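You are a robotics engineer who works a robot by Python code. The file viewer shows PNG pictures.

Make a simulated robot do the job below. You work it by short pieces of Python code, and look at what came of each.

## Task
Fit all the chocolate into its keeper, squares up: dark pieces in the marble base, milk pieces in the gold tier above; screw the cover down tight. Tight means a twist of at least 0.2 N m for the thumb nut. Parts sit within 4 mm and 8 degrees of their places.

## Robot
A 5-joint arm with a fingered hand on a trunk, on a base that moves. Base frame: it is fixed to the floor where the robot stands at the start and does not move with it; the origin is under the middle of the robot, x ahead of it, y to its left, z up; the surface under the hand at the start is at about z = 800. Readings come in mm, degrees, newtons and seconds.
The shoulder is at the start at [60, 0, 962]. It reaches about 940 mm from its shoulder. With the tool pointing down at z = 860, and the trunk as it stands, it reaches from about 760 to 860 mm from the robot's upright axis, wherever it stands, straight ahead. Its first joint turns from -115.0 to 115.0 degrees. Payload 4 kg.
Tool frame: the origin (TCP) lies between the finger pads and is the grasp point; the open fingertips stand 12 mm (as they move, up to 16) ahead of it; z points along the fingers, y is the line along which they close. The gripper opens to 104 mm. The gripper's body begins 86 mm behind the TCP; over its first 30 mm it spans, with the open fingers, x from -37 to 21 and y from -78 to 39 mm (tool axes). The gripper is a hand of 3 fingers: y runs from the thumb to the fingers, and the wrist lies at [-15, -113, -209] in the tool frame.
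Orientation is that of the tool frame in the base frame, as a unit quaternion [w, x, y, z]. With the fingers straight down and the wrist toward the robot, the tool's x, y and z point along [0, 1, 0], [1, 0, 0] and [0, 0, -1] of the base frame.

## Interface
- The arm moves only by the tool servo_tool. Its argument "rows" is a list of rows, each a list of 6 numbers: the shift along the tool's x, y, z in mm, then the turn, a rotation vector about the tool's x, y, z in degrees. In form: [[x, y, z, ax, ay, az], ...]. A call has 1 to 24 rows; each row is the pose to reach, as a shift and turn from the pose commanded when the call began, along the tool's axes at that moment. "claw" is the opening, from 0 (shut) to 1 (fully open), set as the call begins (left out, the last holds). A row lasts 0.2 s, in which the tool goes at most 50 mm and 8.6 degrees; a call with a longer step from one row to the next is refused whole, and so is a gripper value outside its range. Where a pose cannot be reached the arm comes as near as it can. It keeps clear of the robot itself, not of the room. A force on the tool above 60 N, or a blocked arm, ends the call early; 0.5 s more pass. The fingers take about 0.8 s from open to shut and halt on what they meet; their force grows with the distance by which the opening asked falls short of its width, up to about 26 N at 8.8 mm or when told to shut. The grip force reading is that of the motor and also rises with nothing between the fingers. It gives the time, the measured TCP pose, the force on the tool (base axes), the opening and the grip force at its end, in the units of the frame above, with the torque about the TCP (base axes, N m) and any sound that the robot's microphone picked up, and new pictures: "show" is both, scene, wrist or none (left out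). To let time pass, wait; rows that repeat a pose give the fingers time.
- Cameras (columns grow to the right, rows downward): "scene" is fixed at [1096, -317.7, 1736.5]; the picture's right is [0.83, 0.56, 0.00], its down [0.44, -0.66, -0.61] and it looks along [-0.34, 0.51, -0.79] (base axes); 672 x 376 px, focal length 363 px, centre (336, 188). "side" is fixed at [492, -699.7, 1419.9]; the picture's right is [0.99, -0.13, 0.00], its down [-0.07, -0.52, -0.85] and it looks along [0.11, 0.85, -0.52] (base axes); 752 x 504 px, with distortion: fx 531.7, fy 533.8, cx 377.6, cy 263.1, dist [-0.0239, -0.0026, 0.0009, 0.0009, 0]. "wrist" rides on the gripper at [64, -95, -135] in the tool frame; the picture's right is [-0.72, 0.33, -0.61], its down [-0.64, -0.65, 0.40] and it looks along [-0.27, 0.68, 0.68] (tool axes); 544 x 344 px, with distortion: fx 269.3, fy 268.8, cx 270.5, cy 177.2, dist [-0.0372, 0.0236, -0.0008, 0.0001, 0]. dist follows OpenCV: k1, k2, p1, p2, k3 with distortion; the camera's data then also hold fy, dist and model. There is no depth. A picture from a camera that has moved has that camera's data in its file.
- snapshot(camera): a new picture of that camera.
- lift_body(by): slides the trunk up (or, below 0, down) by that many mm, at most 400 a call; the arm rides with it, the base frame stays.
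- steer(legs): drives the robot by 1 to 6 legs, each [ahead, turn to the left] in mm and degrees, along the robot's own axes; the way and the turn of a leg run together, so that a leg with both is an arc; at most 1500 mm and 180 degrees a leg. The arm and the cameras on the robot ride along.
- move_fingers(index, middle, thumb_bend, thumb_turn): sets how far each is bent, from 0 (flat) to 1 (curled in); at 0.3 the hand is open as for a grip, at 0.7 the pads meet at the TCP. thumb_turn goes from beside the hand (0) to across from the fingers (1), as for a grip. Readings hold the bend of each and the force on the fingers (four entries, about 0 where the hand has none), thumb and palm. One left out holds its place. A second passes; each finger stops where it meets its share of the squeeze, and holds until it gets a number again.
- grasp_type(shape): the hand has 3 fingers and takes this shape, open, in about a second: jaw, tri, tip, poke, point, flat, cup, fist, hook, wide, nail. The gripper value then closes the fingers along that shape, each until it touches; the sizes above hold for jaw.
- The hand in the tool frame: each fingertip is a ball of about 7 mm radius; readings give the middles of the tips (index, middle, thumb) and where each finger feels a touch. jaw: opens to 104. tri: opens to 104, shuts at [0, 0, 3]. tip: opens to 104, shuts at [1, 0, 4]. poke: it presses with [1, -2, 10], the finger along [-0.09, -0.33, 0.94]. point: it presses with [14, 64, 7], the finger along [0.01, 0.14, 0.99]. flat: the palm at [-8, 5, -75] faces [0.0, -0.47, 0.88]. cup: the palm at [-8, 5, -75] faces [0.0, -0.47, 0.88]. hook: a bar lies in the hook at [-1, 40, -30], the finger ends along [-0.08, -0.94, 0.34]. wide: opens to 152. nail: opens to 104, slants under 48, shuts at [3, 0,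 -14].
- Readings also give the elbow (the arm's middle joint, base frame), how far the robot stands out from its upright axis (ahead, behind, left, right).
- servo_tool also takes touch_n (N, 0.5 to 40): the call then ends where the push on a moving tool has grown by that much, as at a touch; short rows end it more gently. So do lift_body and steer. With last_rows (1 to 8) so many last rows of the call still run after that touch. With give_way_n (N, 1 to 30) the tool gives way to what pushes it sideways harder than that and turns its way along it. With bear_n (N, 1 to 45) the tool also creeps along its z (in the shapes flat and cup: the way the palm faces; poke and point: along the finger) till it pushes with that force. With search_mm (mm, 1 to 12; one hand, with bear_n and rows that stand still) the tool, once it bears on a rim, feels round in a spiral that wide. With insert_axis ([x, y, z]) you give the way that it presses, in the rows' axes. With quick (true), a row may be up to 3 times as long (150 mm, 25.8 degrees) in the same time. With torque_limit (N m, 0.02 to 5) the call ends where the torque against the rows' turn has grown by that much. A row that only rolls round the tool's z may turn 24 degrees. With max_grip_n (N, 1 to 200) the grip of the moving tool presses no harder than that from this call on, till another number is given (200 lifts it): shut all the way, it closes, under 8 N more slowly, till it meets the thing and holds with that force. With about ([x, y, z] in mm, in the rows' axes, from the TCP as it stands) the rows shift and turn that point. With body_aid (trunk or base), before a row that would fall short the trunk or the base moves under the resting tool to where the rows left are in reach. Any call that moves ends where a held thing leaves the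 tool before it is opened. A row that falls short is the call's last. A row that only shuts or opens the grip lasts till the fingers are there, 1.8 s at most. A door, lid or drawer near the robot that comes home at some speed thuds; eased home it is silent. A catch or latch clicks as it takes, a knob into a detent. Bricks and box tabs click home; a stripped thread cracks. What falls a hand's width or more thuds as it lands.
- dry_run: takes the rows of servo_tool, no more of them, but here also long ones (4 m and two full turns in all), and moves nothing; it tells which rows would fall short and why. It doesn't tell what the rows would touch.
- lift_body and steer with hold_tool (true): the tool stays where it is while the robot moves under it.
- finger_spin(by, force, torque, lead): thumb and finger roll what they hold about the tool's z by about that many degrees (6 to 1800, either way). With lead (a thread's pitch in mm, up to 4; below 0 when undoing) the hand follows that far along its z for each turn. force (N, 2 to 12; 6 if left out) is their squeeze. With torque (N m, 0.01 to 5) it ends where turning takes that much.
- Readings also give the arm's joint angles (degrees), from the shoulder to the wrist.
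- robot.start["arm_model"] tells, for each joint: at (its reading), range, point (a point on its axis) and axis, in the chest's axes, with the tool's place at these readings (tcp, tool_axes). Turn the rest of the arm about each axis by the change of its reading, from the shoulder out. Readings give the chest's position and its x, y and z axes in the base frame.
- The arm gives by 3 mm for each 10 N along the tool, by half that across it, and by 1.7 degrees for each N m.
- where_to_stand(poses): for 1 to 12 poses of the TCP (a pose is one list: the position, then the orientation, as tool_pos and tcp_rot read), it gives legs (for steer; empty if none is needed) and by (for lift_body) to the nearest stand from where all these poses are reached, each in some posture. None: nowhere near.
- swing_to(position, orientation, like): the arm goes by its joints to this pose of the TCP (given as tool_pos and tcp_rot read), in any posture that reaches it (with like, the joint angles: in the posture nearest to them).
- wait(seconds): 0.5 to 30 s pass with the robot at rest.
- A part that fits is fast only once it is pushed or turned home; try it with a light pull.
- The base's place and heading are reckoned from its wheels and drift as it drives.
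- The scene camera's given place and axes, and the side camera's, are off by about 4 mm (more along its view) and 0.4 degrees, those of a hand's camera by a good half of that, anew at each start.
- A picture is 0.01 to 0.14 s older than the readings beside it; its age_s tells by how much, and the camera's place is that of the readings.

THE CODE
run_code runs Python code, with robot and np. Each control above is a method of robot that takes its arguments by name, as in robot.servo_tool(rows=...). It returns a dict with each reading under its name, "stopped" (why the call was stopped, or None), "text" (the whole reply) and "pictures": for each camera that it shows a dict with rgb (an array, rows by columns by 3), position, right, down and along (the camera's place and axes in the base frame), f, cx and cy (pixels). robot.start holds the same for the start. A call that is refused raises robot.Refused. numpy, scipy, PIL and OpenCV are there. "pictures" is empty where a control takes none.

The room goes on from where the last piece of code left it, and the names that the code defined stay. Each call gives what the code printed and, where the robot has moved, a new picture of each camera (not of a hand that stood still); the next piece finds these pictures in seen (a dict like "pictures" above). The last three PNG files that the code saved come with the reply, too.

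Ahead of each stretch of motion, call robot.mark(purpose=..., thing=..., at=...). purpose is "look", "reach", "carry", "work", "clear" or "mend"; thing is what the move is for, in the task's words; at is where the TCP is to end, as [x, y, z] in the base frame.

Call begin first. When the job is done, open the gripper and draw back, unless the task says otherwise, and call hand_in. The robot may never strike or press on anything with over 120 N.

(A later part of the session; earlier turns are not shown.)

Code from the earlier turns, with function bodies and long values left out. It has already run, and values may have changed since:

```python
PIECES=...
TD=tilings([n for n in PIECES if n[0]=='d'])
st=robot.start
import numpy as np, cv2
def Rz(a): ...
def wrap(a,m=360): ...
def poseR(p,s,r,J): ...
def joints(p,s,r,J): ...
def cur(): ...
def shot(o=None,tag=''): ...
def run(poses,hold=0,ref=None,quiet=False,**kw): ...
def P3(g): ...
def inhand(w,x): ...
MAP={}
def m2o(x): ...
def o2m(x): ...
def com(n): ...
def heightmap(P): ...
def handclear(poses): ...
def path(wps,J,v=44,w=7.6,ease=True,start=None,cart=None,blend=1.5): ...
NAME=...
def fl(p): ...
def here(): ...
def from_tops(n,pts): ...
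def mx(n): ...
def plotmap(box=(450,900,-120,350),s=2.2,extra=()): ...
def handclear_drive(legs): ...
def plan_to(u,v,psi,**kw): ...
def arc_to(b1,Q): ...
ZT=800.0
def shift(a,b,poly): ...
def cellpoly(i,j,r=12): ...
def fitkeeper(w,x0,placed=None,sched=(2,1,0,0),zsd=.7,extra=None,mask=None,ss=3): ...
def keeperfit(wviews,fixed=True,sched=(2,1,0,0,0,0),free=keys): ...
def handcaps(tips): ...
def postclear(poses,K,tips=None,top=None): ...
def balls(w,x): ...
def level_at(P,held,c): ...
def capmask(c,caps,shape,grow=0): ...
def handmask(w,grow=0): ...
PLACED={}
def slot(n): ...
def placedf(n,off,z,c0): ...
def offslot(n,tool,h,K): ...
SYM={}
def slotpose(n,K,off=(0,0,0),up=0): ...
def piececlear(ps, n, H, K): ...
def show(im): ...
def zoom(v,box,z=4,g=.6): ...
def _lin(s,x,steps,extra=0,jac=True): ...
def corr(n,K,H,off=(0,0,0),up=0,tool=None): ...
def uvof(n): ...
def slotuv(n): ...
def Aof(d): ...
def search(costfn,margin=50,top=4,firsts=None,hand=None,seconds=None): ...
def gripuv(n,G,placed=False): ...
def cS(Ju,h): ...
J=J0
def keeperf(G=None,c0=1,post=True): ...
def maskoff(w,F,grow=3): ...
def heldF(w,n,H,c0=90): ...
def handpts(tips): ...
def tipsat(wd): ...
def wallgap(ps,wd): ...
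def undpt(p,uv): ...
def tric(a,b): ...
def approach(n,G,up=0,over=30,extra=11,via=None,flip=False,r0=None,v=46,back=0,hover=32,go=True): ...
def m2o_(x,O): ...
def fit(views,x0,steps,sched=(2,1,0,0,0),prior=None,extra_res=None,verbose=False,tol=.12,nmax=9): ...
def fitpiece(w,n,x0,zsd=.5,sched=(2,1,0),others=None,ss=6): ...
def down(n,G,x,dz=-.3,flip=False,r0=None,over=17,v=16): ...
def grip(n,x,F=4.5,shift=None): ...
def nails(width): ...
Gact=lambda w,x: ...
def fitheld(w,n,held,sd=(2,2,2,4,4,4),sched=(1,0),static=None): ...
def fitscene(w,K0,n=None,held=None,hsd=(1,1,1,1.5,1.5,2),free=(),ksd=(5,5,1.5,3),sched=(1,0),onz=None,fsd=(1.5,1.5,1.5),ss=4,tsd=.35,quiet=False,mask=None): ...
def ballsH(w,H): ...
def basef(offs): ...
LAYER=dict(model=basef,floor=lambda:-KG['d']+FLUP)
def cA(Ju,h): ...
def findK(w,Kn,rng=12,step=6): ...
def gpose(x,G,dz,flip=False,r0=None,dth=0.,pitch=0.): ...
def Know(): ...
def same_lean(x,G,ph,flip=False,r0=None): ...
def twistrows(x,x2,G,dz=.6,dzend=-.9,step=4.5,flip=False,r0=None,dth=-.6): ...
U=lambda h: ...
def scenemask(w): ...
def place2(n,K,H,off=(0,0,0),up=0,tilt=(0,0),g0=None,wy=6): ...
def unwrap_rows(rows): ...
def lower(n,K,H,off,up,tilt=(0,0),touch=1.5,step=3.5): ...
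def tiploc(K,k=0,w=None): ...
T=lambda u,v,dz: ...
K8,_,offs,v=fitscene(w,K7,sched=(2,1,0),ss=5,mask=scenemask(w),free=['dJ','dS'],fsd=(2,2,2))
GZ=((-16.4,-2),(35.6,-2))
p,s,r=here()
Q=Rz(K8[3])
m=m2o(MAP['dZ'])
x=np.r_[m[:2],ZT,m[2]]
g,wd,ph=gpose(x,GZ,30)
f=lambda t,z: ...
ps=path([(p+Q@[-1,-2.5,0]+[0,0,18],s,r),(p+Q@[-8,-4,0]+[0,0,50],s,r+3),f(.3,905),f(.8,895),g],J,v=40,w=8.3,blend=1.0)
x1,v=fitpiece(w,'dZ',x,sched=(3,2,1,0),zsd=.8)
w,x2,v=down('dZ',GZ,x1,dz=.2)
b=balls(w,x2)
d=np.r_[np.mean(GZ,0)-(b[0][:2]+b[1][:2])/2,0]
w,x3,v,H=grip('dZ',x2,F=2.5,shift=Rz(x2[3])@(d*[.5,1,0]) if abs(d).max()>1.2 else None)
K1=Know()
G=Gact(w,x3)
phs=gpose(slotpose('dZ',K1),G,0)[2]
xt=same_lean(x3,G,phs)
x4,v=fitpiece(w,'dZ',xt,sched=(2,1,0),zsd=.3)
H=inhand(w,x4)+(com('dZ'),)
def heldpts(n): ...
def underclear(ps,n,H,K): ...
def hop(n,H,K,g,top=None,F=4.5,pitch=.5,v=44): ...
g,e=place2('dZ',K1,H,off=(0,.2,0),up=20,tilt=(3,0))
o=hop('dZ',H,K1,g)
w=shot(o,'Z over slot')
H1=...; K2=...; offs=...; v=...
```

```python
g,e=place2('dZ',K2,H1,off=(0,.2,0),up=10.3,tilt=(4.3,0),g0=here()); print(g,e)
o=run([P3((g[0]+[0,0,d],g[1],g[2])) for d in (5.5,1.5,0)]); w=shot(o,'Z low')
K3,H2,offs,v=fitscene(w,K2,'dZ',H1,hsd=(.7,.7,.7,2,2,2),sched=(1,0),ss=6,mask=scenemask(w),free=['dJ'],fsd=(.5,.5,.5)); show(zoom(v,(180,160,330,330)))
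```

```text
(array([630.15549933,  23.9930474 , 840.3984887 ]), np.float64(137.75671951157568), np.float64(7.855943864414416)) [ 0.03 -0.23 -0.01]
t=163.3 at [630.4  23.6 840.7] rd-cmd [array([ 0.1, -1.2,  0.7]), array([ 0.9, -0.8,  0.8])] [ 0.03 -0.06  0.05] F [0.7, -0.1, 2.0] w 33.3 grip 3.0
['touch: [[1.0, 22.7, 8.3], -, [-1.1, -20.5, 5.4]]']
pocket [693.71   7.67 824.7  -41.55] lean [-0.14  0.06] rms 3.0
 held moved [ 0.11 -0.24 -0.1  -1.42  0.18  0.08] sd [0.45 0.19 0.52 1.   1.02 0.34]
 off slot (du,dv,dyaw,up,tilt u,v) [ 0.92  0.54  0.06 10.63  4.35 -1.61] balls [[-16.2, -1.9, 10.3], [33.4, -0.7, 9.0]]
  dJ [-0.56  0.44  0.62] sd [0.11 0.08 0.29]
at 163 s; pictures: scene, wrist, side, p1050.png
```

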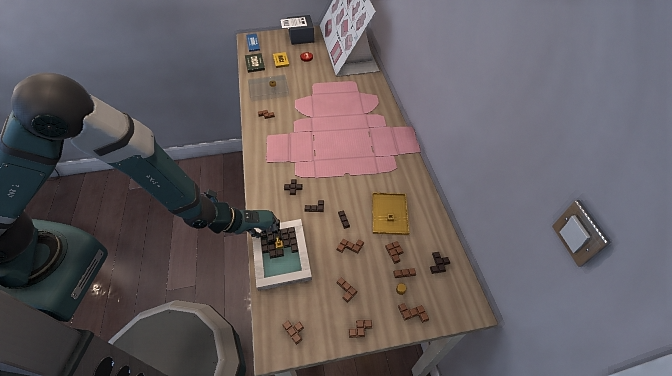

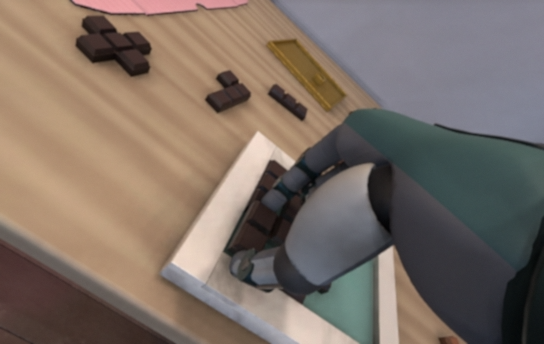

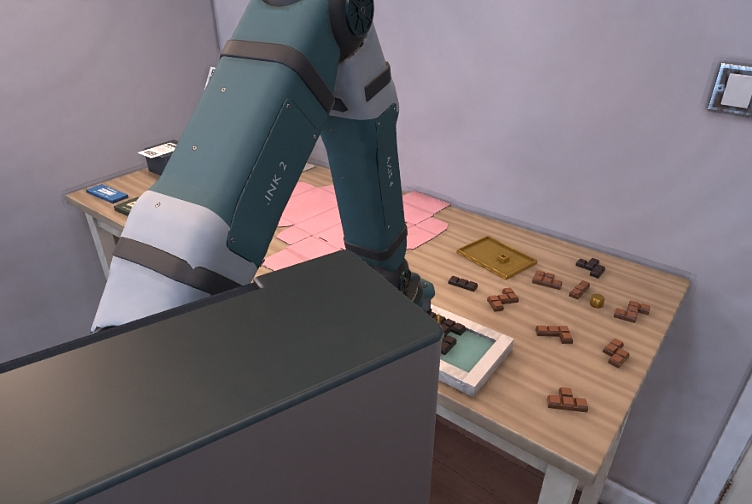

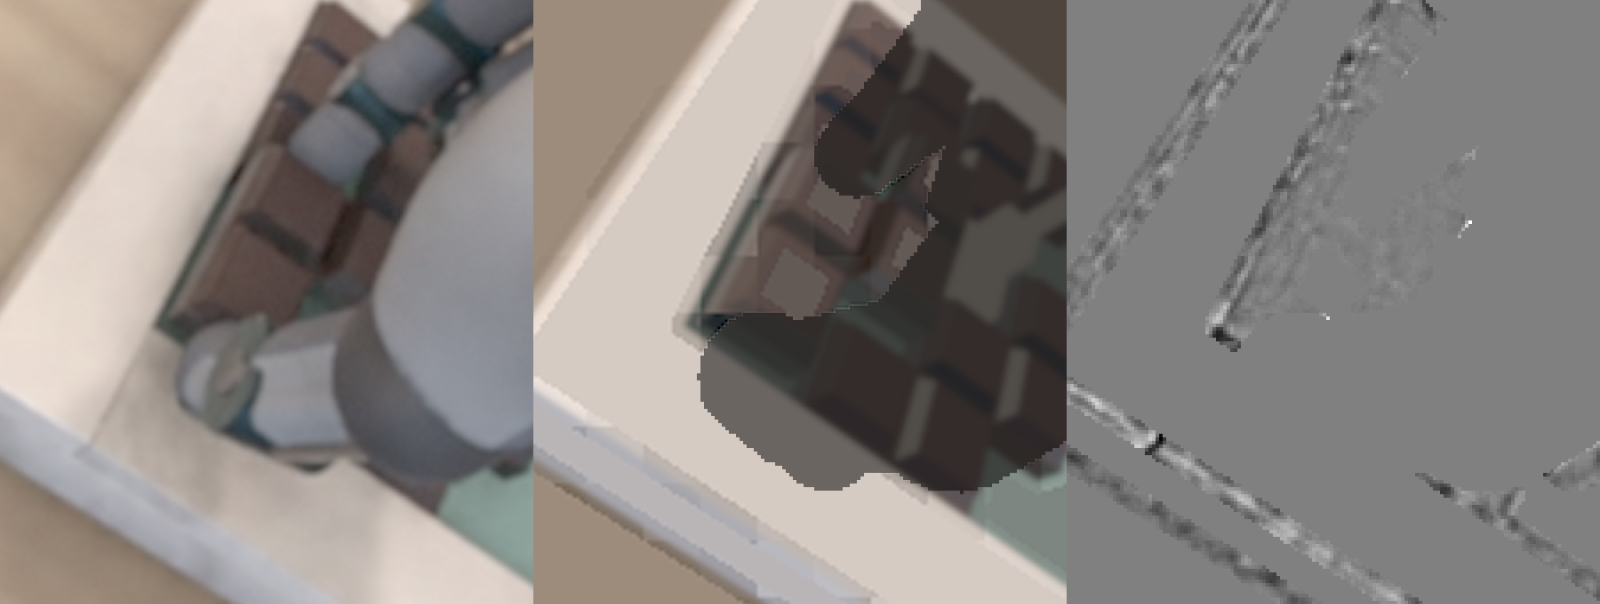

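```python
p,s,r=here(); o=run([P3((p+Rz(K3[3])@[-.75,-.3,.5],s,r))])
robot.mark(purpose='clear',thing=NAME['dZ'],at=fl(p+[0,0,50]))
o=run([cur()],claw=44/104); w=shot(o,'Z let go'); PLACED['dZ']=np.zeros(3)
K4,_,offs,v=fitscene(w,K3,sched=(2,1,0),ss=5,mask=scenemask(w),free=['dZ'],fsd=(3,3,3,3,5,5)); show(zoom(v,(180,160,330,330)))
```

```text
t=164.0 at [629.8  23.7 841.2] rd-cmd [array([-0. , -0.5, -0.2]), array([ 0.9, -0.1,  0.1])] [ 0.02 -0.    0.  ] F [1.0, -0.4, 0.9] w 33.3 grip 3.2
['touch: [[0.2, 20.7, 6.9], -, [-1.3, -19.4, 4.6]]']
t=164.9 at [629.9  23.7 841.2] rd-cmd [array([-0.1, -0.4, -0.2]), array([ 0.9, -0.1,  0.2])] [ 0.01  0.   -0.01] F [-0.1, -0.2, 1.5] w 42.8 grip 0.1
['mean force: [0.12, 0.37, 0.55]', 'touch: [-, -, [-5.5, -31.8, 11.9]]']
fit still moving 1.74
pocket [693.73   7.29 824.9  -41.56] lean [-0.04  0.15] rms 3.1
  dZ [-0.98 -0.98  0.96  1.13  4.29  0.84] sd [0.12 0.17 0.3  0.21 0.68 0.95]
at 165 s; pictures: scene, wrist, side, p1051.png
```

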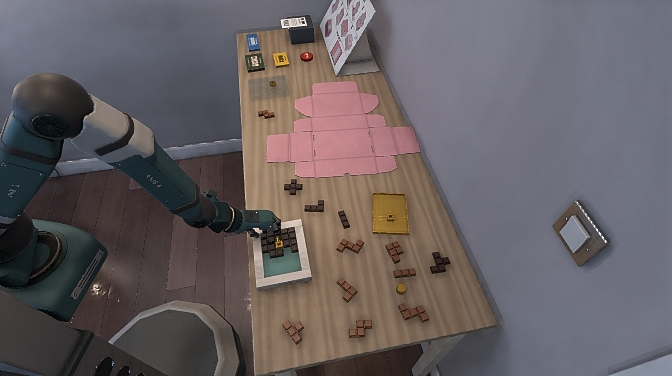

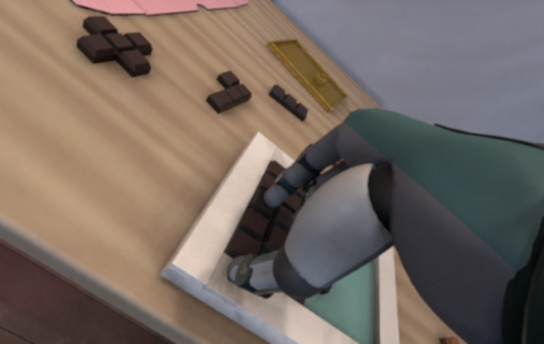

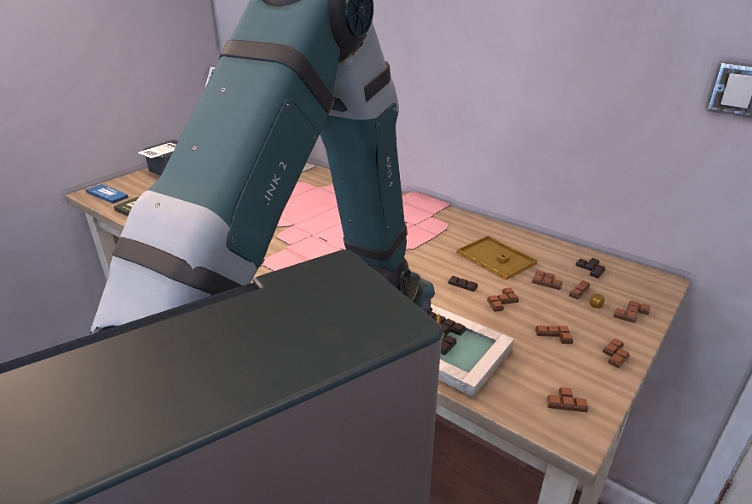

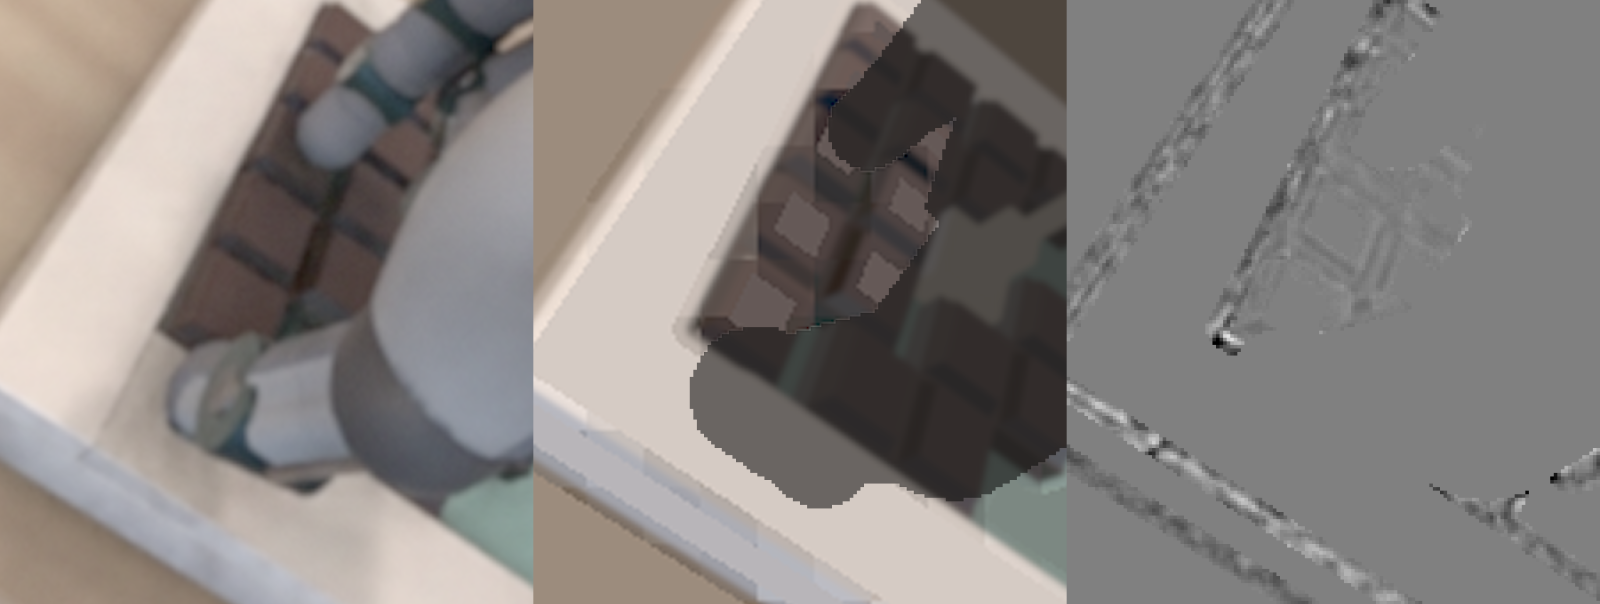

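```python
K4,_,offs,v=fitscene(w,K4,sched=(1,0),ss=5,mask=scenemask(w),free=['dZ'],fsd=(2,2,2)); PLACED.update(offs); K4[2]=824.9
def tippose(K,uv,h,k=2,tips=None,r=0,s=142.5):
    """tool pose with fingertip k (0 index, 2 thumb) at pocket place uv, its middle h over the floor"""
    T=K[:3]+Rz(K[3])@[uv[0],uv[1],LAYER['floor']()+h]; t=np.array((tips or st['fingertips'])[k],float); p=T.copy()
    for i in range(4): p=T-poseR(p,s,r,J)[0]@t
    return p,s,r
tc=tipsat(4); g=tippose(K4,(29,-23),11.5,2,tc); p,s,r=here()
ps=path([(p+[0,0,20],s+2,r),(np.r_[p[:2],888],141,r),(np.r_[g[0][:2],888],g[1],g[2]),(g[0]+[0,0,5],g[1],g[2])],J,v=32,blend=.4)+[P3(g)]
print(len(ps),postclear(ps,K4),postclear(ps,K4,tc))
robot.mark(purpose='reach',thing=NAME['dW'],at=fl(g[0]))
o=run(ps[:1]); o=run(ps[1:],claw=4/104); w=shot(o,'right of W')
K5,_,offs,v=fitscene(w,K4,sched=(2,1,0),ss=5,mask=scenemask(w),free=['dZ','dW','dS','dJ'],fsd=(1.5,1.5,1.5)); show(v.pic(2)); print(tiploc(K5,2),tiploc(K5,0))
```

```text
pocket [693.75   7.29 824.85 -41.54] lean [-0.01  0.16] rms 3.0
  dZ [-0.14 -0.13 -0.09] sd [0.18 0.25 0.52]
8 (9.8, 'pose', 2, 'part', 4) (11.3, 'pose', 2, 'part', 4)
t=165.6 at [629.9  23.8 857. ] rd-cmd [array([-0.3, -0.5,  0.2]), array([ 0.3,  1.7, -0.7])] [-0.01  0.02 -0.  ] F [-0.2, 0.0, -0.5] w 43.3 grip 0.0
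t=167.4 at [707.1 -21.8 832.1] rd-cmd [array([-0.2,  0.4, -0.5]), array([-0.3,  0.8, -0.3])] [ 0.03 -0.06  0.05] F [-0.4, -0.1, 0.4] w 5.6 grip 0.0
pocket [692.95   7.14 825.59 -41.53] lean [-0.14  0.08] rms 2.5
  dZ [ 0.31 -0.    2.22] sd [0.02 0.03 0.08]
  dW [ 5.21 -1.01  0.14] sd [0.02 0.02 0.05]
  dS [ 0.29  0.5  -0.94] sd [0.03 0.03 0.08]
  dJ [-0.41  0.4   0.35] sd [0.03 0.02 0.07]
[ 27.26667474 -22.52184282   9.89967628] [29.56281414 -3.0092822   8.88591003]
at 167 s; pictures: scene, wrist, side, p1052.png
```

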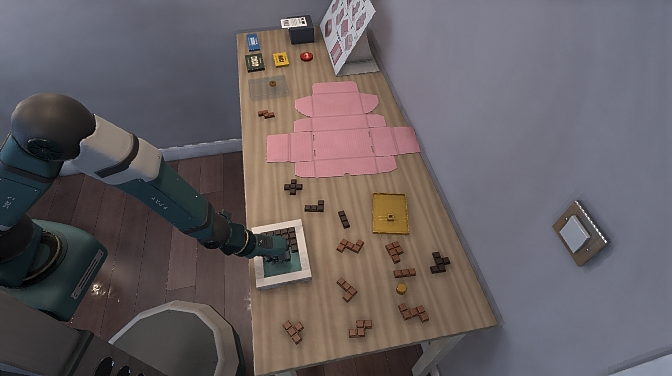

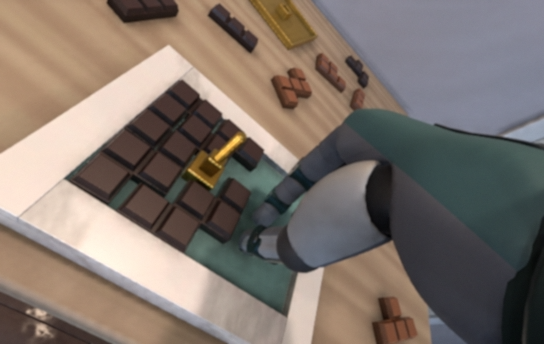

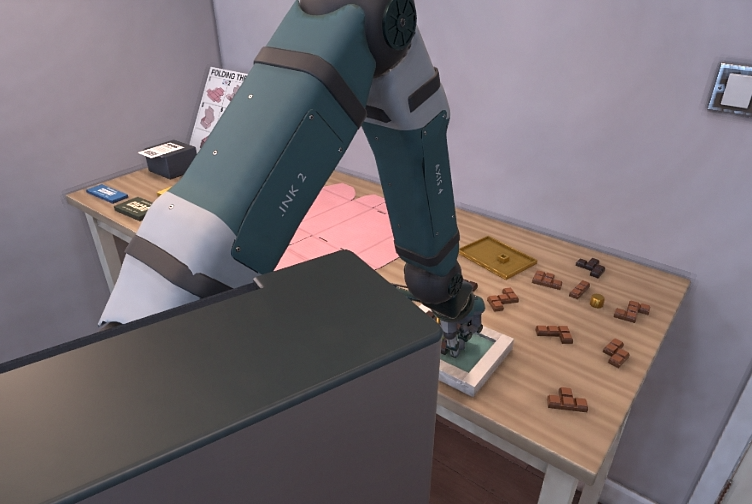

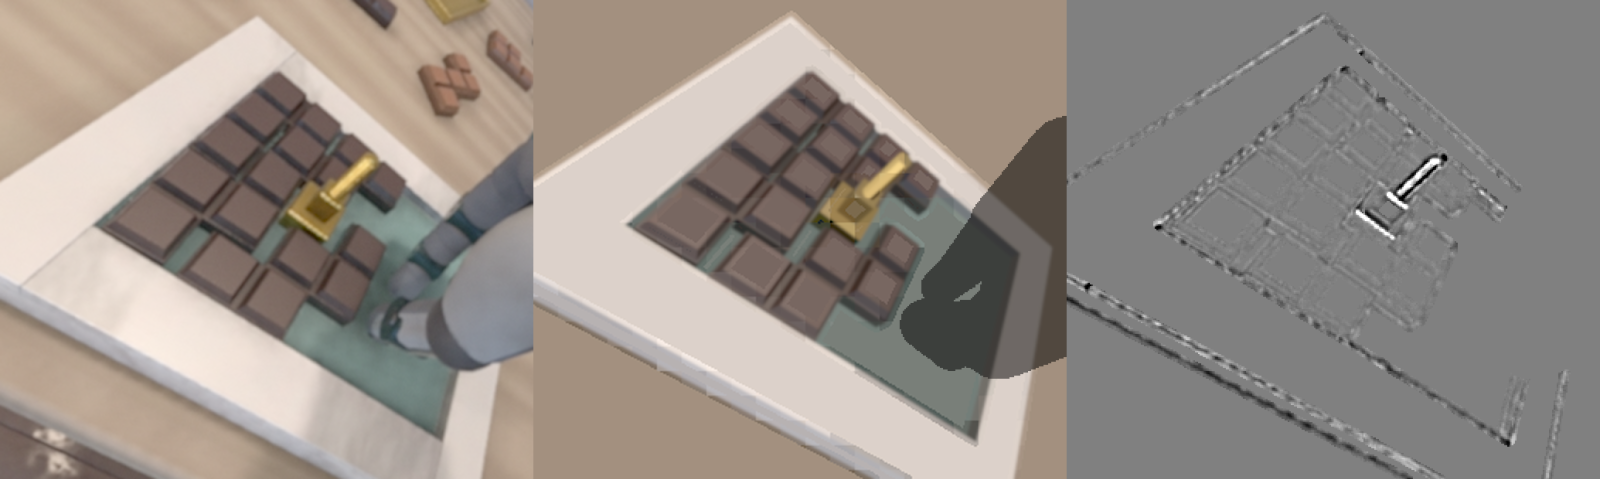

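```python
PLACED.update(offs); p,s,r=here(); Q=Rz(K5[3])
robot.mark(purpose='work',thing=NAME['dW'],at=fl(p+Q@[-11,0,0]))
o=run([P3((p+Q@[-d,0,.3],s,r)) for d in (4.5,8,10,11.3)],touch_n=1.6); w=shot(o,'W home'); PLACED['dW']=np.array([-.5,-.9,0])
K6,_,offs,v=fitscene(w,K5,sched=(2,1,0),ss=5,mask=scenemask(w),free=['dZ','dW'],fsd=(2,2,2)); print(tiploc(K6,2)); PLACED.update(offs)
print(TD[0]['dX'],PIECES['dX']['cells'],MAP['dX'])
for k in range(4):
    SYM['dX']=k; print(k,wrap(slotpose('dX',K6)[3]-m2o(MAP['dX'])[2]))
```

```text
t=168.7 at [698.7 -14.1 833. ] rd-cmd [array([-0.7,  0.8,  1.6]), array([0.9, 0. , 1.8])] [-0.03 -0.01  0.04] F [0.6, -0.4, -0.4] w 2.3 grip 0.1
pocket [693.24   7.4  825.51 -41.65] lean [-0.13  0.02] rms 2.6
  dZ [ 0.32 -0.    2.36] sd [0.03 0.03 0.09]
  dW [ 1.07 -0.69  0.67] sd [0.03 0.03 0.06]
[ 18.13476136 -22.84939231  10.8293654 ]
(0, (4, 3)) [(0, 0), (1, 0), (0, 1), (-1, 0), (0, -1)] [582.83044285 208.84222128  28.65351236]
0 -73.16736343184412
1 16.832636568155863
2 106.83263656815586
3 -163.16736343184414
at 169 s; pictures: scene, wrist, side
```

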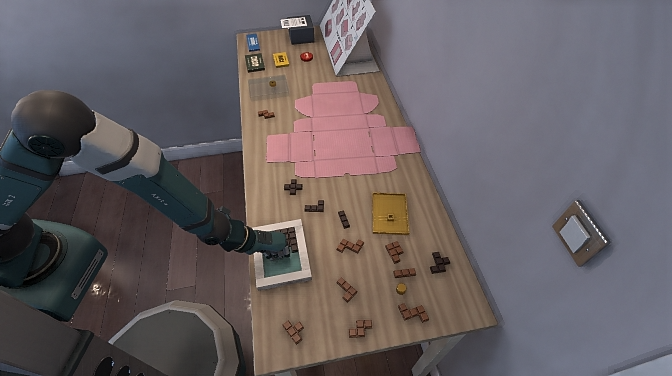

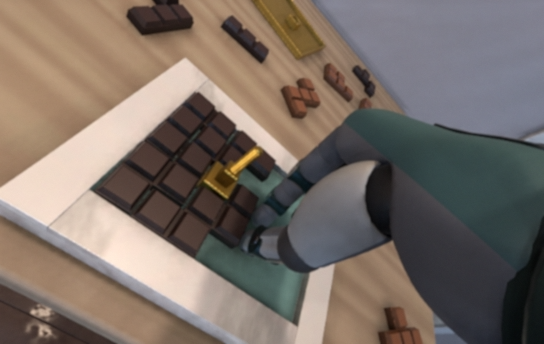

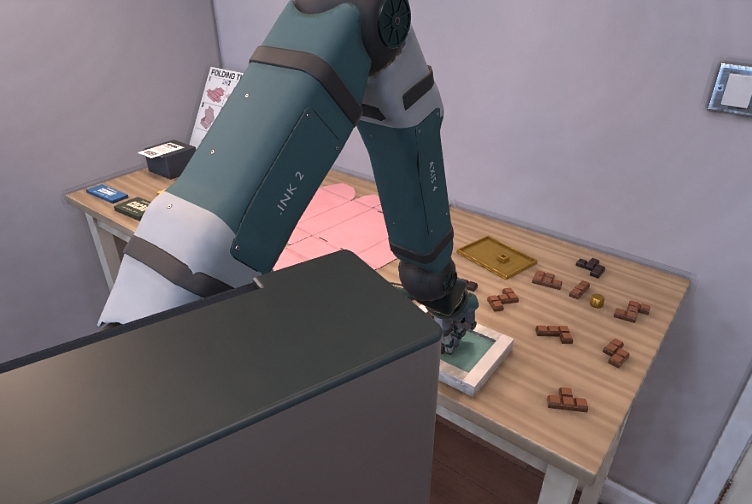

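```python
SYM['dX']=1
p,s,r=here(); o=run([P3((p+Q@[-d,0,-.3],s,r)) for d in (1.4,2.4)],touch_n=1.6); w=shot(o,'W home2'); PLACED['dW']=np.array([-.5,-.7,.5])
K6,_,offs,v=fitscene(w,K6,sched=(1,0),ss=5,mask=scenemask(w),free=['dZ','dW'],fsd=(2,2,2)); PLACED.update(offs)
GX=((-36.4,0),(35.6,0)); m=m2o(MAP['dX']); x=np.r_[m[:2],ZT,m[2]]
for G in (GX,((-36.4,3),(35.6,-3)),((-36.4,-4),(35.6,4))):
    g,wd,ph=gpose(x,G,0); print(G,round(ph,1),joints(*g,J).round(),handclear([P3(g)]),round(gpose(slotpose('dX',K6),G,0)[2],1))
GL=((-16.4,3),(55.6,3)); m=m2o(MAP['dL']); print(gpose(np.r_[m[:2],ZT,m[2]],GL,0)[2],gpose(slotpose('dL',K6),GL,0)[2],slot('dL'))
```

```text
t=169.5 at [697.1 -12.9 832.8] rd-cmd [array([ 0.2, -1.1, -0.2]), array([ 1.4, -1.3,  0.8])] [ 0.04  0.02 -0.03] F [0.5, -0.7, 0.9] w 2.3 grip 0.1
['touch: [[7.4, 9.1, 5.7], -, [7.0, -9.5, 5.1]]']
pocket [693.29   7.27 825.52 -41.41] lean [-0.04  0.29] rms 2.6
  dZ [-0.24  0.12  0.67] sd [0.03 0.03 0.08]
  dW [-0.46 -0.5   0.03] sd [0.03 0.03 0.07]
((-36.4, 0), (35.6, 0)) 33.0 [ 68.  54. 104. -26.  48.] (10.2, 'pose', 0, 'part', 10) -1.4
((-36.4, 3), (35.6, -3)) 39.5 [ 68.  56. 106. -33.  55.] (7.1, 'pose', 0, 'part', 10) 2.0
((-36.4, -4), (35.6, 4)) 25.9 [ 68.  54. 101. -19.  39.] (7.3, 'pose', 0, 'part', 9) -5.8
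17.578962495736704 -4.11834349976046 ([(6, 2), (6, 3), (6, 4), (5, 4)], array([55., 25.]))
at 169 s; pictures: scene, wrist, side
```

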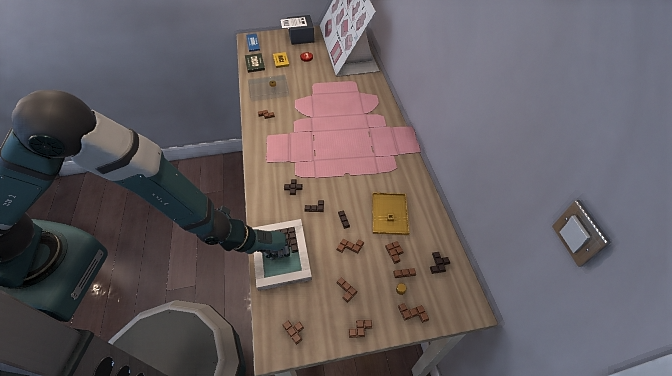

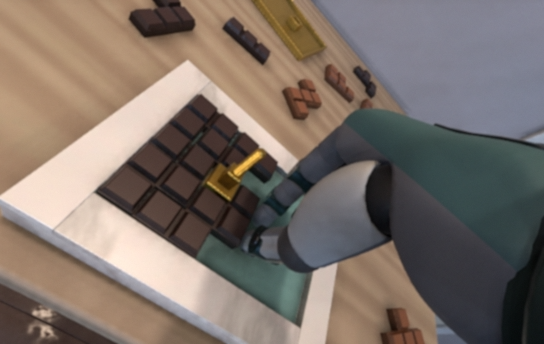

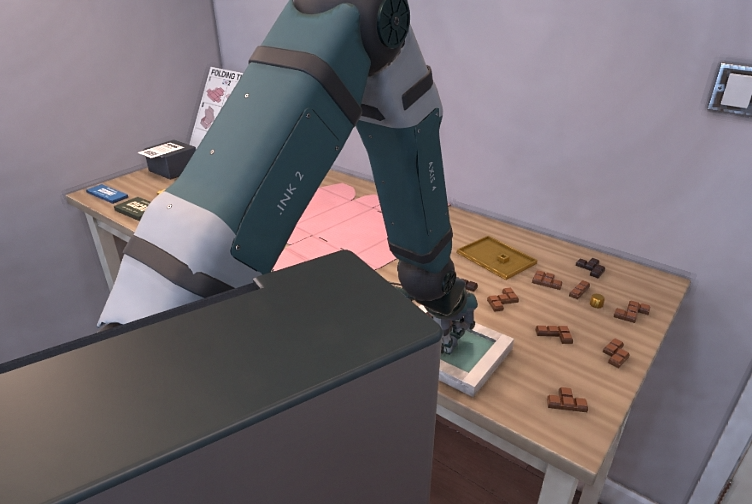

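```python
K6[2]=825.0; p,s,r=here(); Q=Rz(K6[3])
ps=approach('dX',GX,over=22,extra=12,via=[(p+Q@[4,0,0]+[0,0,25],s,r),(np.r_[(p+Q@[0,0,0])[:2],893],s,r),(np.r_[(p+Q@[-70,15,0])[:2],897],s-2,r+12)],go=False); print(postclear(ps,K6,tipsat(70)),postclear(ps,K6,tipsat(10)))
m=m2o(MAP['dX']); x=np.r_[m[:2],ZT,m[2]]; robot.mark(purpose='reach',thing=NAME['dX'],at=fl(gpose(x,GX,0)[0][0]))
o=run(ps[:2],quiet=True); o=run(ps[2:],claw=71/104); w=shot(o,'over dX'); x1,v=fitpiece(w,'dX',x,sched=(3,2,1,0),zsd=.8); print(x); show(v.pic(4))
```

```text
tilt 33.0 joints [ 68.1  49.8 105.9 -23.   47.8] r 629
9 rows, clear (42.2, 'pose', 6, 'part', 10) wall 625.8
(35.6, 'pose', 1, 'part', 4) (21.3, 'pose', 2, 'part', 4)
t=172.1 at [565.3 209.6 845. ] rd-cmd [array([-1. ,  1.2,  0.4]), array([-0.1,  1.4,  1.3])] [-0.02 -0.06  0.12] F [0.5, 0.0, 0.7] w 72.2 grip 0.0
dX fit [562.92 211.63 798.87  36.57] sd [0.07 0.08 0.18 0.08] rms 2.1
[564.3617894  210.31836165 800.          31.51697046]
at 172 s; pictures: scene, wrist, side, p1053.png
```

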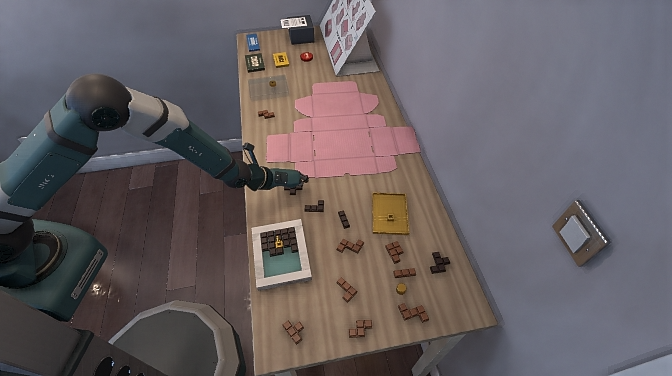

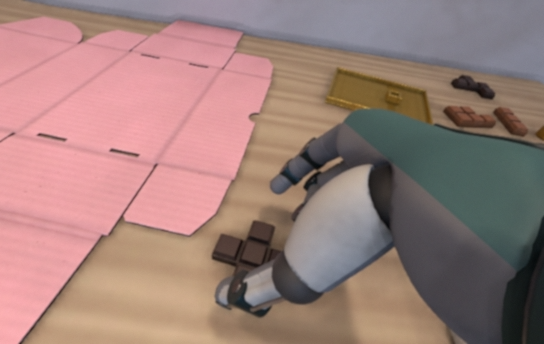

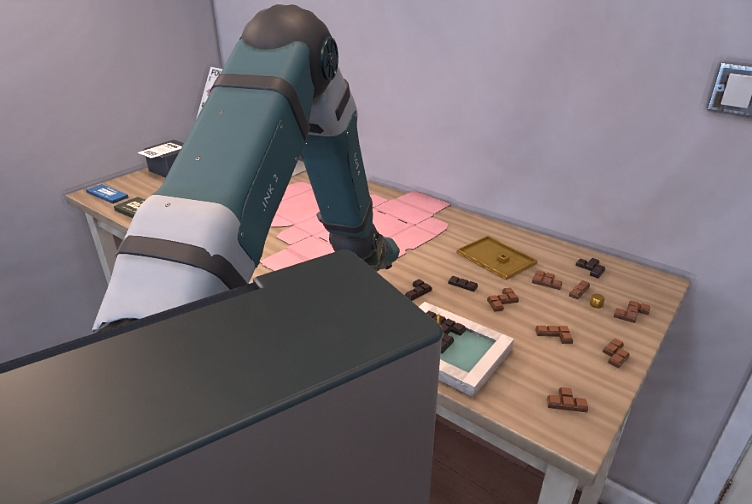

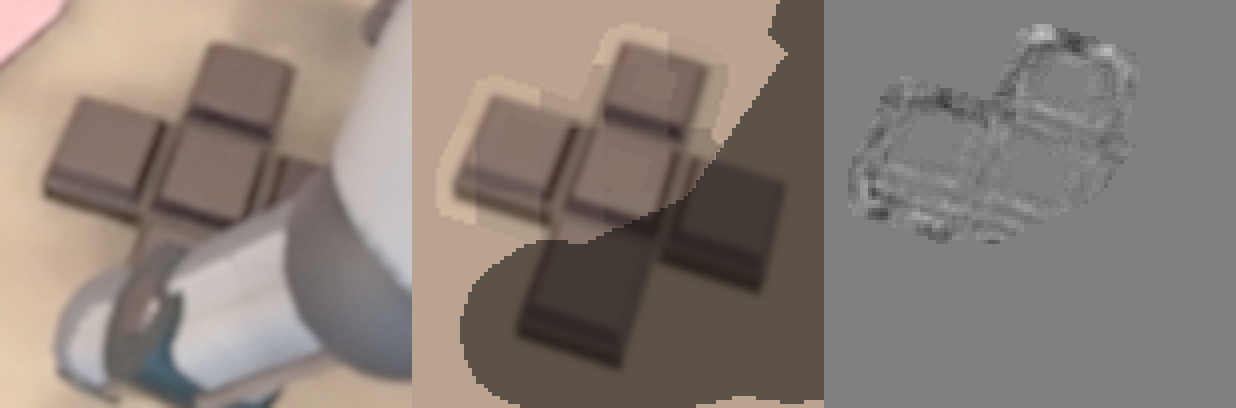

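```python
def take(n,G,x1,K,F=4.5,dz=.3,lean=None,dzend=-.7,flip=False,r0=None,flipto=False):
    w,x2,v=down(n,G,x1,dz=dz,flip=flip,r0=r0)
    b=balls(w,x2); d=np.r_[np.mean(G,0)-(b[0][:2]+b[1][:2])/2,0]; print('shift',d.round(1))
    assert abs(d).max()<3.5
    w,x3,v,H=grip(n,x2,F=F,shift=Rz(x2[3])@(d*[.7,.7,0]) if abs(d).max()>1.4 else None)
    G=Gact(w,x3); Gs=straight(G,G0=None) if False else G
    phs=gpose(slotpose(n,K),G,0,flip=flipto)[2] if lean is None else lean; xt=same_lean(x3,G,phs,flip,r0); print('lean %.1f'%phs,'twist %.1f'%(xt[3]-x3[3]))
    if abs(xt[3]-x3[3])>3: robot.mark(purpose='work',thing=NAME[n],at=fl(cur()[0]))
    o=run(twistrows(x3,xt,G,dz=.2,dzend=dzend,dth=-.1,r0=here()[2],flip=flip)); w=shot(o,'twisted '+n)
    x4,v=fitpiece(w,n,xt,sched=(2,1,0),zsd=.3); print(balls(w,x4),o['finger forces']); H=inhand(w,x4)+(com(n),)
    return w,x4,v,H
K1=Know(); x1[2]=799.3
w,x4,v,H=take('dX',GX,x1,K1); show(v.pic(4)); print(place2('dX',K1,H,up=12,tilt=(3,0)))
```

```text
t=173.1 at [563.8 209.6 811.8] rd-cmd [array([-0.5, -1.9,  0.1]), array([-0.9, -1. , -1.5])] [ 0.1   0.1  -0.14] F [0.0, -0.4, 1.6] w 71.9 grip 0.1
['touch: [[-4.6, 45.8, 9.5], -, [-6.1, -48.1, 11.3]]']
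dX fit [562.59 211.68 799.43  36.88] sd [0.04 0.05 0.11 0.05] rms 1.5
tilt 27.4 balls on piece [array([-44.7,  -0.8,  10.2]), array([41.4, -1.1,  8.2])] want ((-36.4, 0), (35.6, 0))
shift [1.3 1.  0. ]
t=173.8 at [563.8 209.2 811.8] rd-cmd [array([ 0.3, -1.4,  0.7]), array([-0.3, -0.5, -0.9])] [ 0.04  0.01 -0.04] F [0.5, 1.3, 2.8] w 59.5 grip 0.1
['mean force: [0.55, 0.43, 2.37]', 'touch: [[-5.3, 38.6, 10.7], -, [-4.0, -38.3, 9.8]]']
t=174.5 at [563.8 209.3 811.8] rd-cmd [array([-0.1,  0.5,  0.7]), array([-0.1, -0.2, -0.8])] [ 0.03  0.   -0.02] F [0.6, 0.8, 3.7] w 55.5 grip 4.5
['mean force: [1.03, 0.51, 3.11]', 'touch: [[-2.6, 33.2, 7.8], -, [-1.5, -30.4, 4.7]]']
dX fit [561.54 211.04 799.08  37.07] sd [0.04 0.05 0.1  0.06] rms 1.3
balls on piece [array([-34.9,  -1.4,  10.5]), array([34.4, -1.6,  9.1])] [5.3, 0.0, 0.0, 0.0, 2.7, 0.0]
lean -1.4 twist 35.7
t=176.5 at [562.6 210.4 810.6] rd-cmd [array([0.7, 0.8, 1.9]), array([0.8, 2.3, 2.3])] [0.02 0.   0.  ] F [0.8, -0.2, 4.8] w 53.8 grip 3.9
['touch: [[1.1, 31.7, 7.9], -, [-0.3, -31.3, 3.8]]']
dX fit [561.75 209.35 798.39  71.15] sd [0.07 0.06 0.11 0.05] rms 1.1
[array([-36. ,  -1.6,   8.9]), array([33.7, -1. ,  9.1])] [8.2, 0.1, 0.1, 0.0, 4.5, 0.0]
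((array([721.60590326,   9.47280795, 842.53887817]), np.float64(139.74653697721502), np.float64(-4.173989012394494)), array([-0.05, -1.19, -0.03]))
at 177 s; pictures: scene, wrist, side, p1054.png
```

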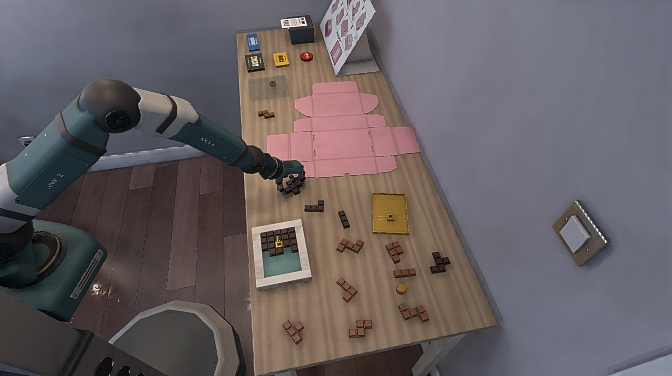

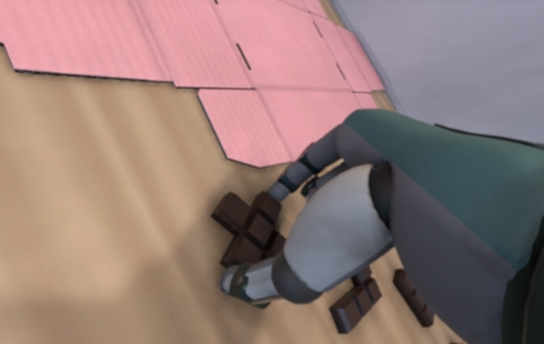

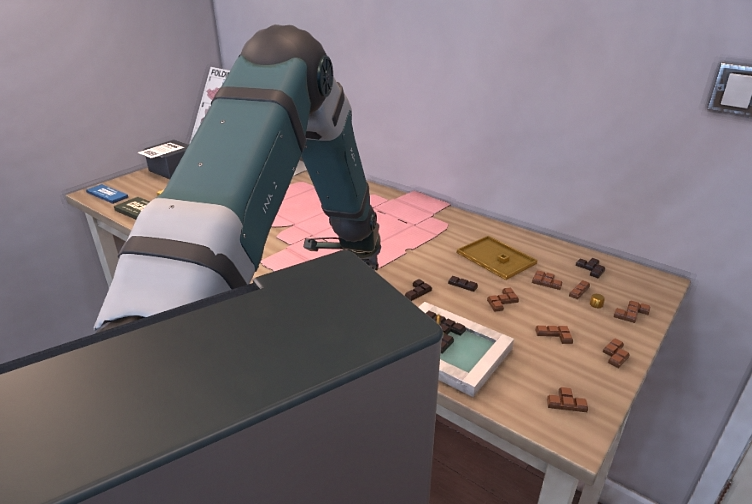

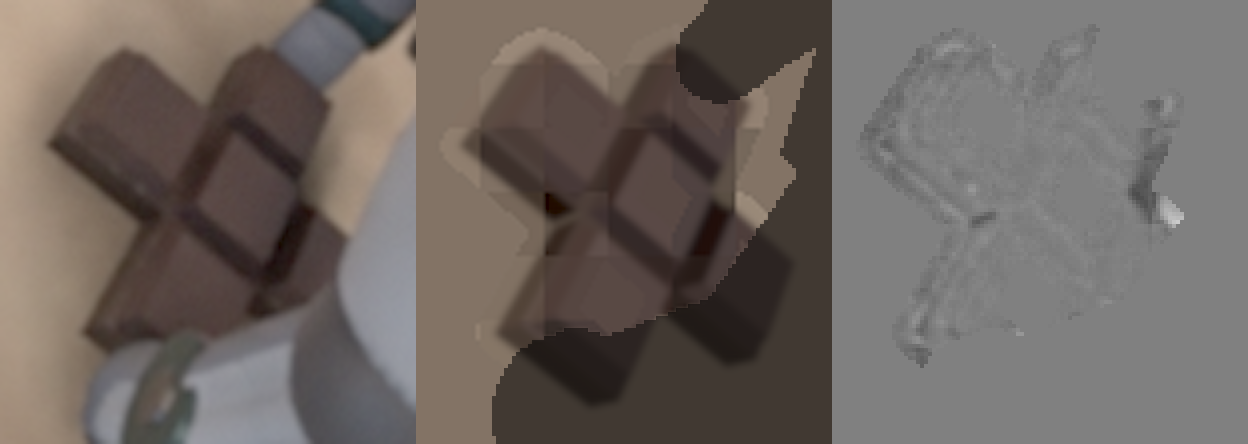

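```python
def hop(n,H,K,g,top=None,F=4.5,pitch=0,v=46,via=()):
    p,s,r=here(); top=top or max(g[0][2]+6,850); B=P3((p+[0,0,5],s+pitch,r)); V=[(K[:3]+Rz(K[3])@[a,b,0])[:2] for a,b in via]
    d=(V[0] if V else g[0][:2])-p[:2]; d=d/np.linalg.norm(d)
    ps=[B]+path([(np.r_[p[:2]+d*10,top],s,r)]+[(np.r_[q,top],g[1],g[2]) for q in V]+[(np.r_[g[0][:2],max(top-2,g[0][2]+3)],g[1],g[2]),g],J,v=v,blend=.6,start=B)
    uc=underclear(ps,n,H,K); pc=piececlear(ps,n,H,K); hc=postclear(ps,K); print(len(ps),'rows; under',uc,'post',pc,hc)
    assert uc[0]>3.5 and pc[0]>3 and hc[0]>4
    robot.mark(purpose='carry',thing=NAME[n],at=fl(g[0]-[0,0,12]))
    o=run(ps,claw=0,max_grip_n=F); MAP.pop(n,None); return o
g,e=place2('dX',K1,H,off=(.5,0,0),up=21,tilt=(4,0)); o=hop('dX',H,K1,g,via=[(-15,80),(18,55)]); w=shot(o,'X over slot')
K2,H1,offs,v=fitscene(w,K1,'dX',H,hsd=(1,1,1,3,2,2),sched=(2,1,0),ss=5,mask=scenemask(w),free=['dS','dW'],fsd=(.5,.5,.5)); show(v.pic(2)); show(zoom(v,(180,160,330,330)))
```

```text
10 rows; under (6.4, 9.0) post (8.3, 9.0) (18.4, 'pose', 7, 'part', 1)
t=179.0 at [722.3  10.3 851.4] rd-cmd [array([-0.3,  1.6, -0.9]), array([1.6, 1.8, 0.5])] [-0.04 -0.02  0.09] F [0.5, 0.3, 0.0] w 54.7 grip 4.5
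['touch: [[0.2, 28.2, 4.0], -, [-1.1, -31.5, 5.5]]']
pocket [693.05   7.32 825.85 -41.46] lean [-0.17  0.13] rms 2.2
 held moved [ 0.02 -1.26 -0.5  -7.26 -1.53  2.46] sd [0.19 0.11 0.23 0.19 0.21 0.11]
 off slot (du,dv,dyaw,up,tilt u,v) [ 1.07  1.23  2.54 19.51  5.62 -8.52] balls [[-35.0, -1.0, 11.0], [34.8, -1.1, 8.2]]
  dS [ 0.35  0.55 -0.76] sd [0.03 0.02 0.07]
  dW [-0.55 -0.37 -0.06] sd [0.01 0.01 0.03]
at 179 s; pictures: scene, wrist, side, p1055.png, p1056.png
```

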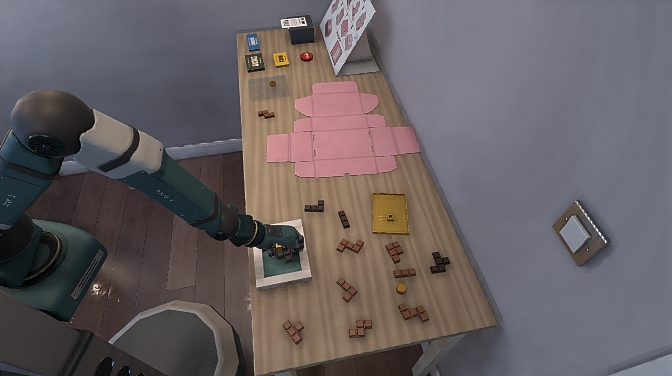

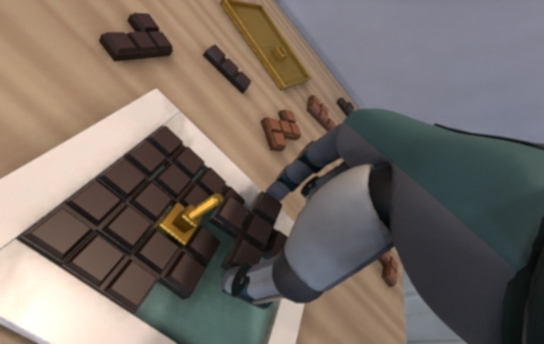

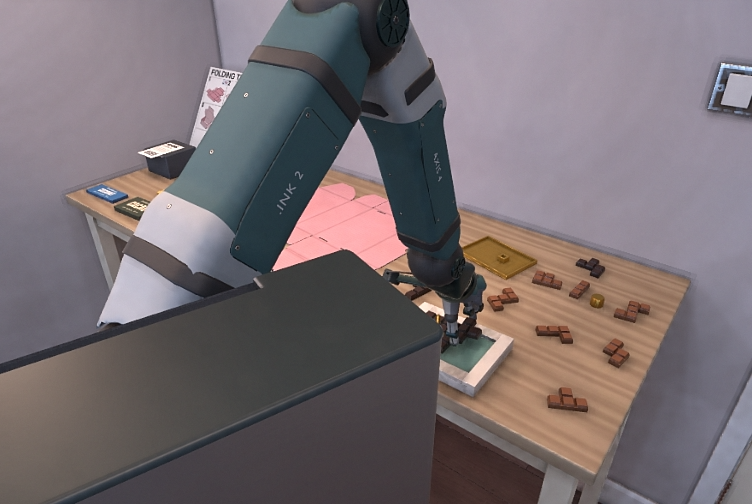

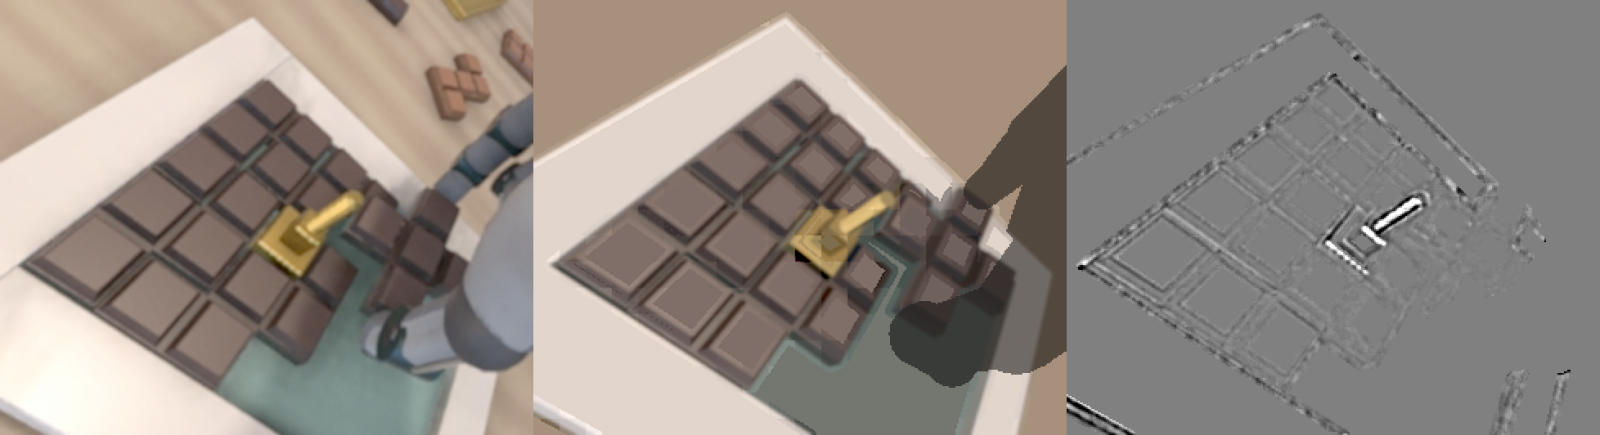

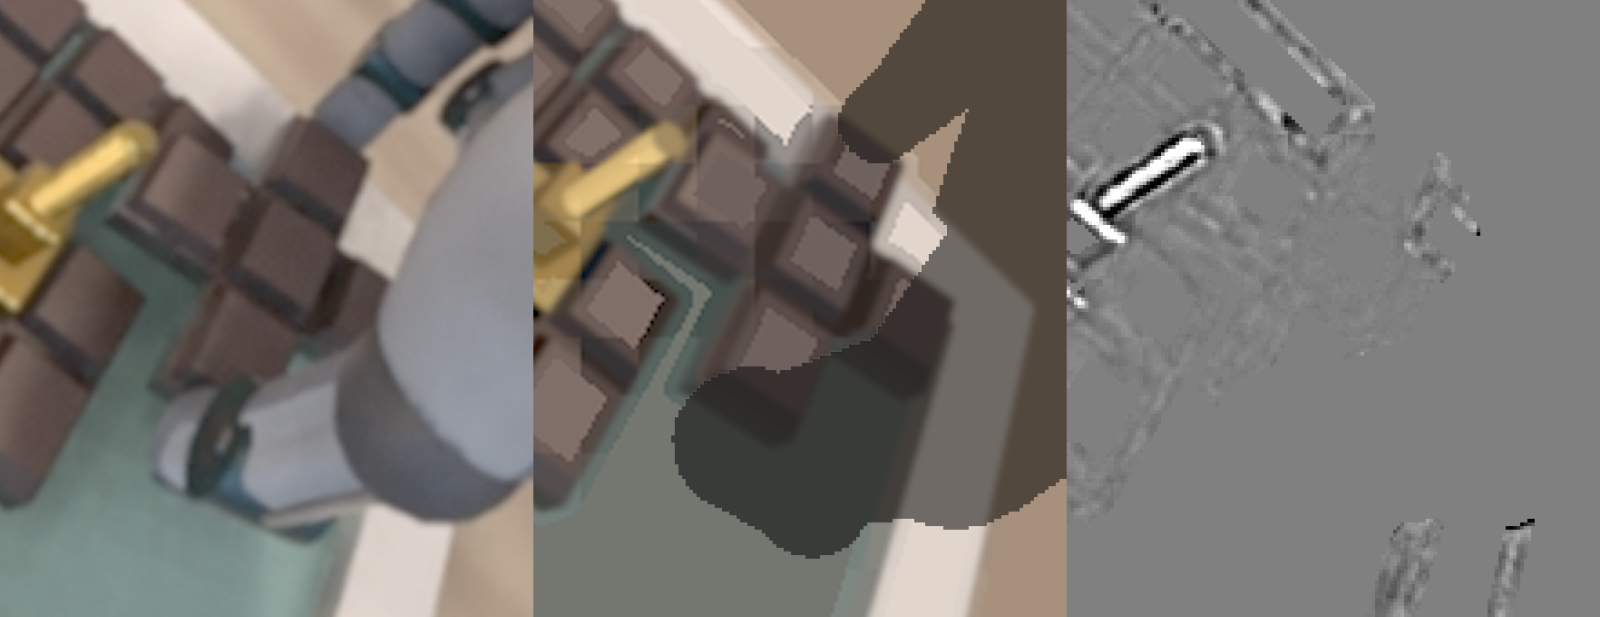

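```python
PLACED.update(offs)
g,e=place2('dX',K2,H1,off=(1.1,-.1,0),up=3.9,tilt=(4.5,-6.6),g0=here()); print(g,e)
Q=Rz(K2[3]); o=run([P3((g[0]+[0,0,d],g[1],g[2])) for d in (13,9,5,1.8,0)],touch_n=3); w=shot(o,'X low')
K3,H2,offs,v=fitscene(w,K2,'dX',H1,hsd=(.7,.7,.7,3,2,2),sched=(1,0),ss=5,mask=scenemask(w),free=['dS','dW'],fsd=(.5,.5,.5)); show(zoom(v,(180,160,330,330)))
```

```text
(array([721.93252357,   9.14720633, 835.79251289]), np.float64(139.63674371130114), np.float64(-1.2981887976964668)) [-0.01 -0.15 -0.  ]
t=180.3 at [722.    8.6 836.1] rd-cmd [array([ 0.1, -1.5, -0.1]), array([ 0.3, -0.8,  1.3])] [-0.13  0.01  0.09] F [-0.3, -0.1, 1.0] w 54.7 grip 4.8
['touch: [[1.6, 29.4, 4.6], -, [0.7, -30.8, 6.6]]']
pocket [693.32   7.15 825.44 -41.61] lean [-0.05  0.04] rms 2.0
 held moved [ 0.52  0.53 -0.5  -0.07 -0.68 -1.48] sd [0.28 0.14 0.37 0.35 0.35 0.15]
 off slot (du,dv,dyaw,up,tilt u,v) [ 0.69  0.11 -1.19  4.06  5.22 -6.79] balls [[-36.2, -0.3, 11.0], [34.4, -0.7, 8.3]]
  dS [ 0.36  0.57 -0.74] sd [0.03 0.02 0.07]
  dW [-0.53 -0.34 -0.05] sd [0.01 0.02 0.03]
at 180 s; pictures: scene, wrist, side, p1057.png
```

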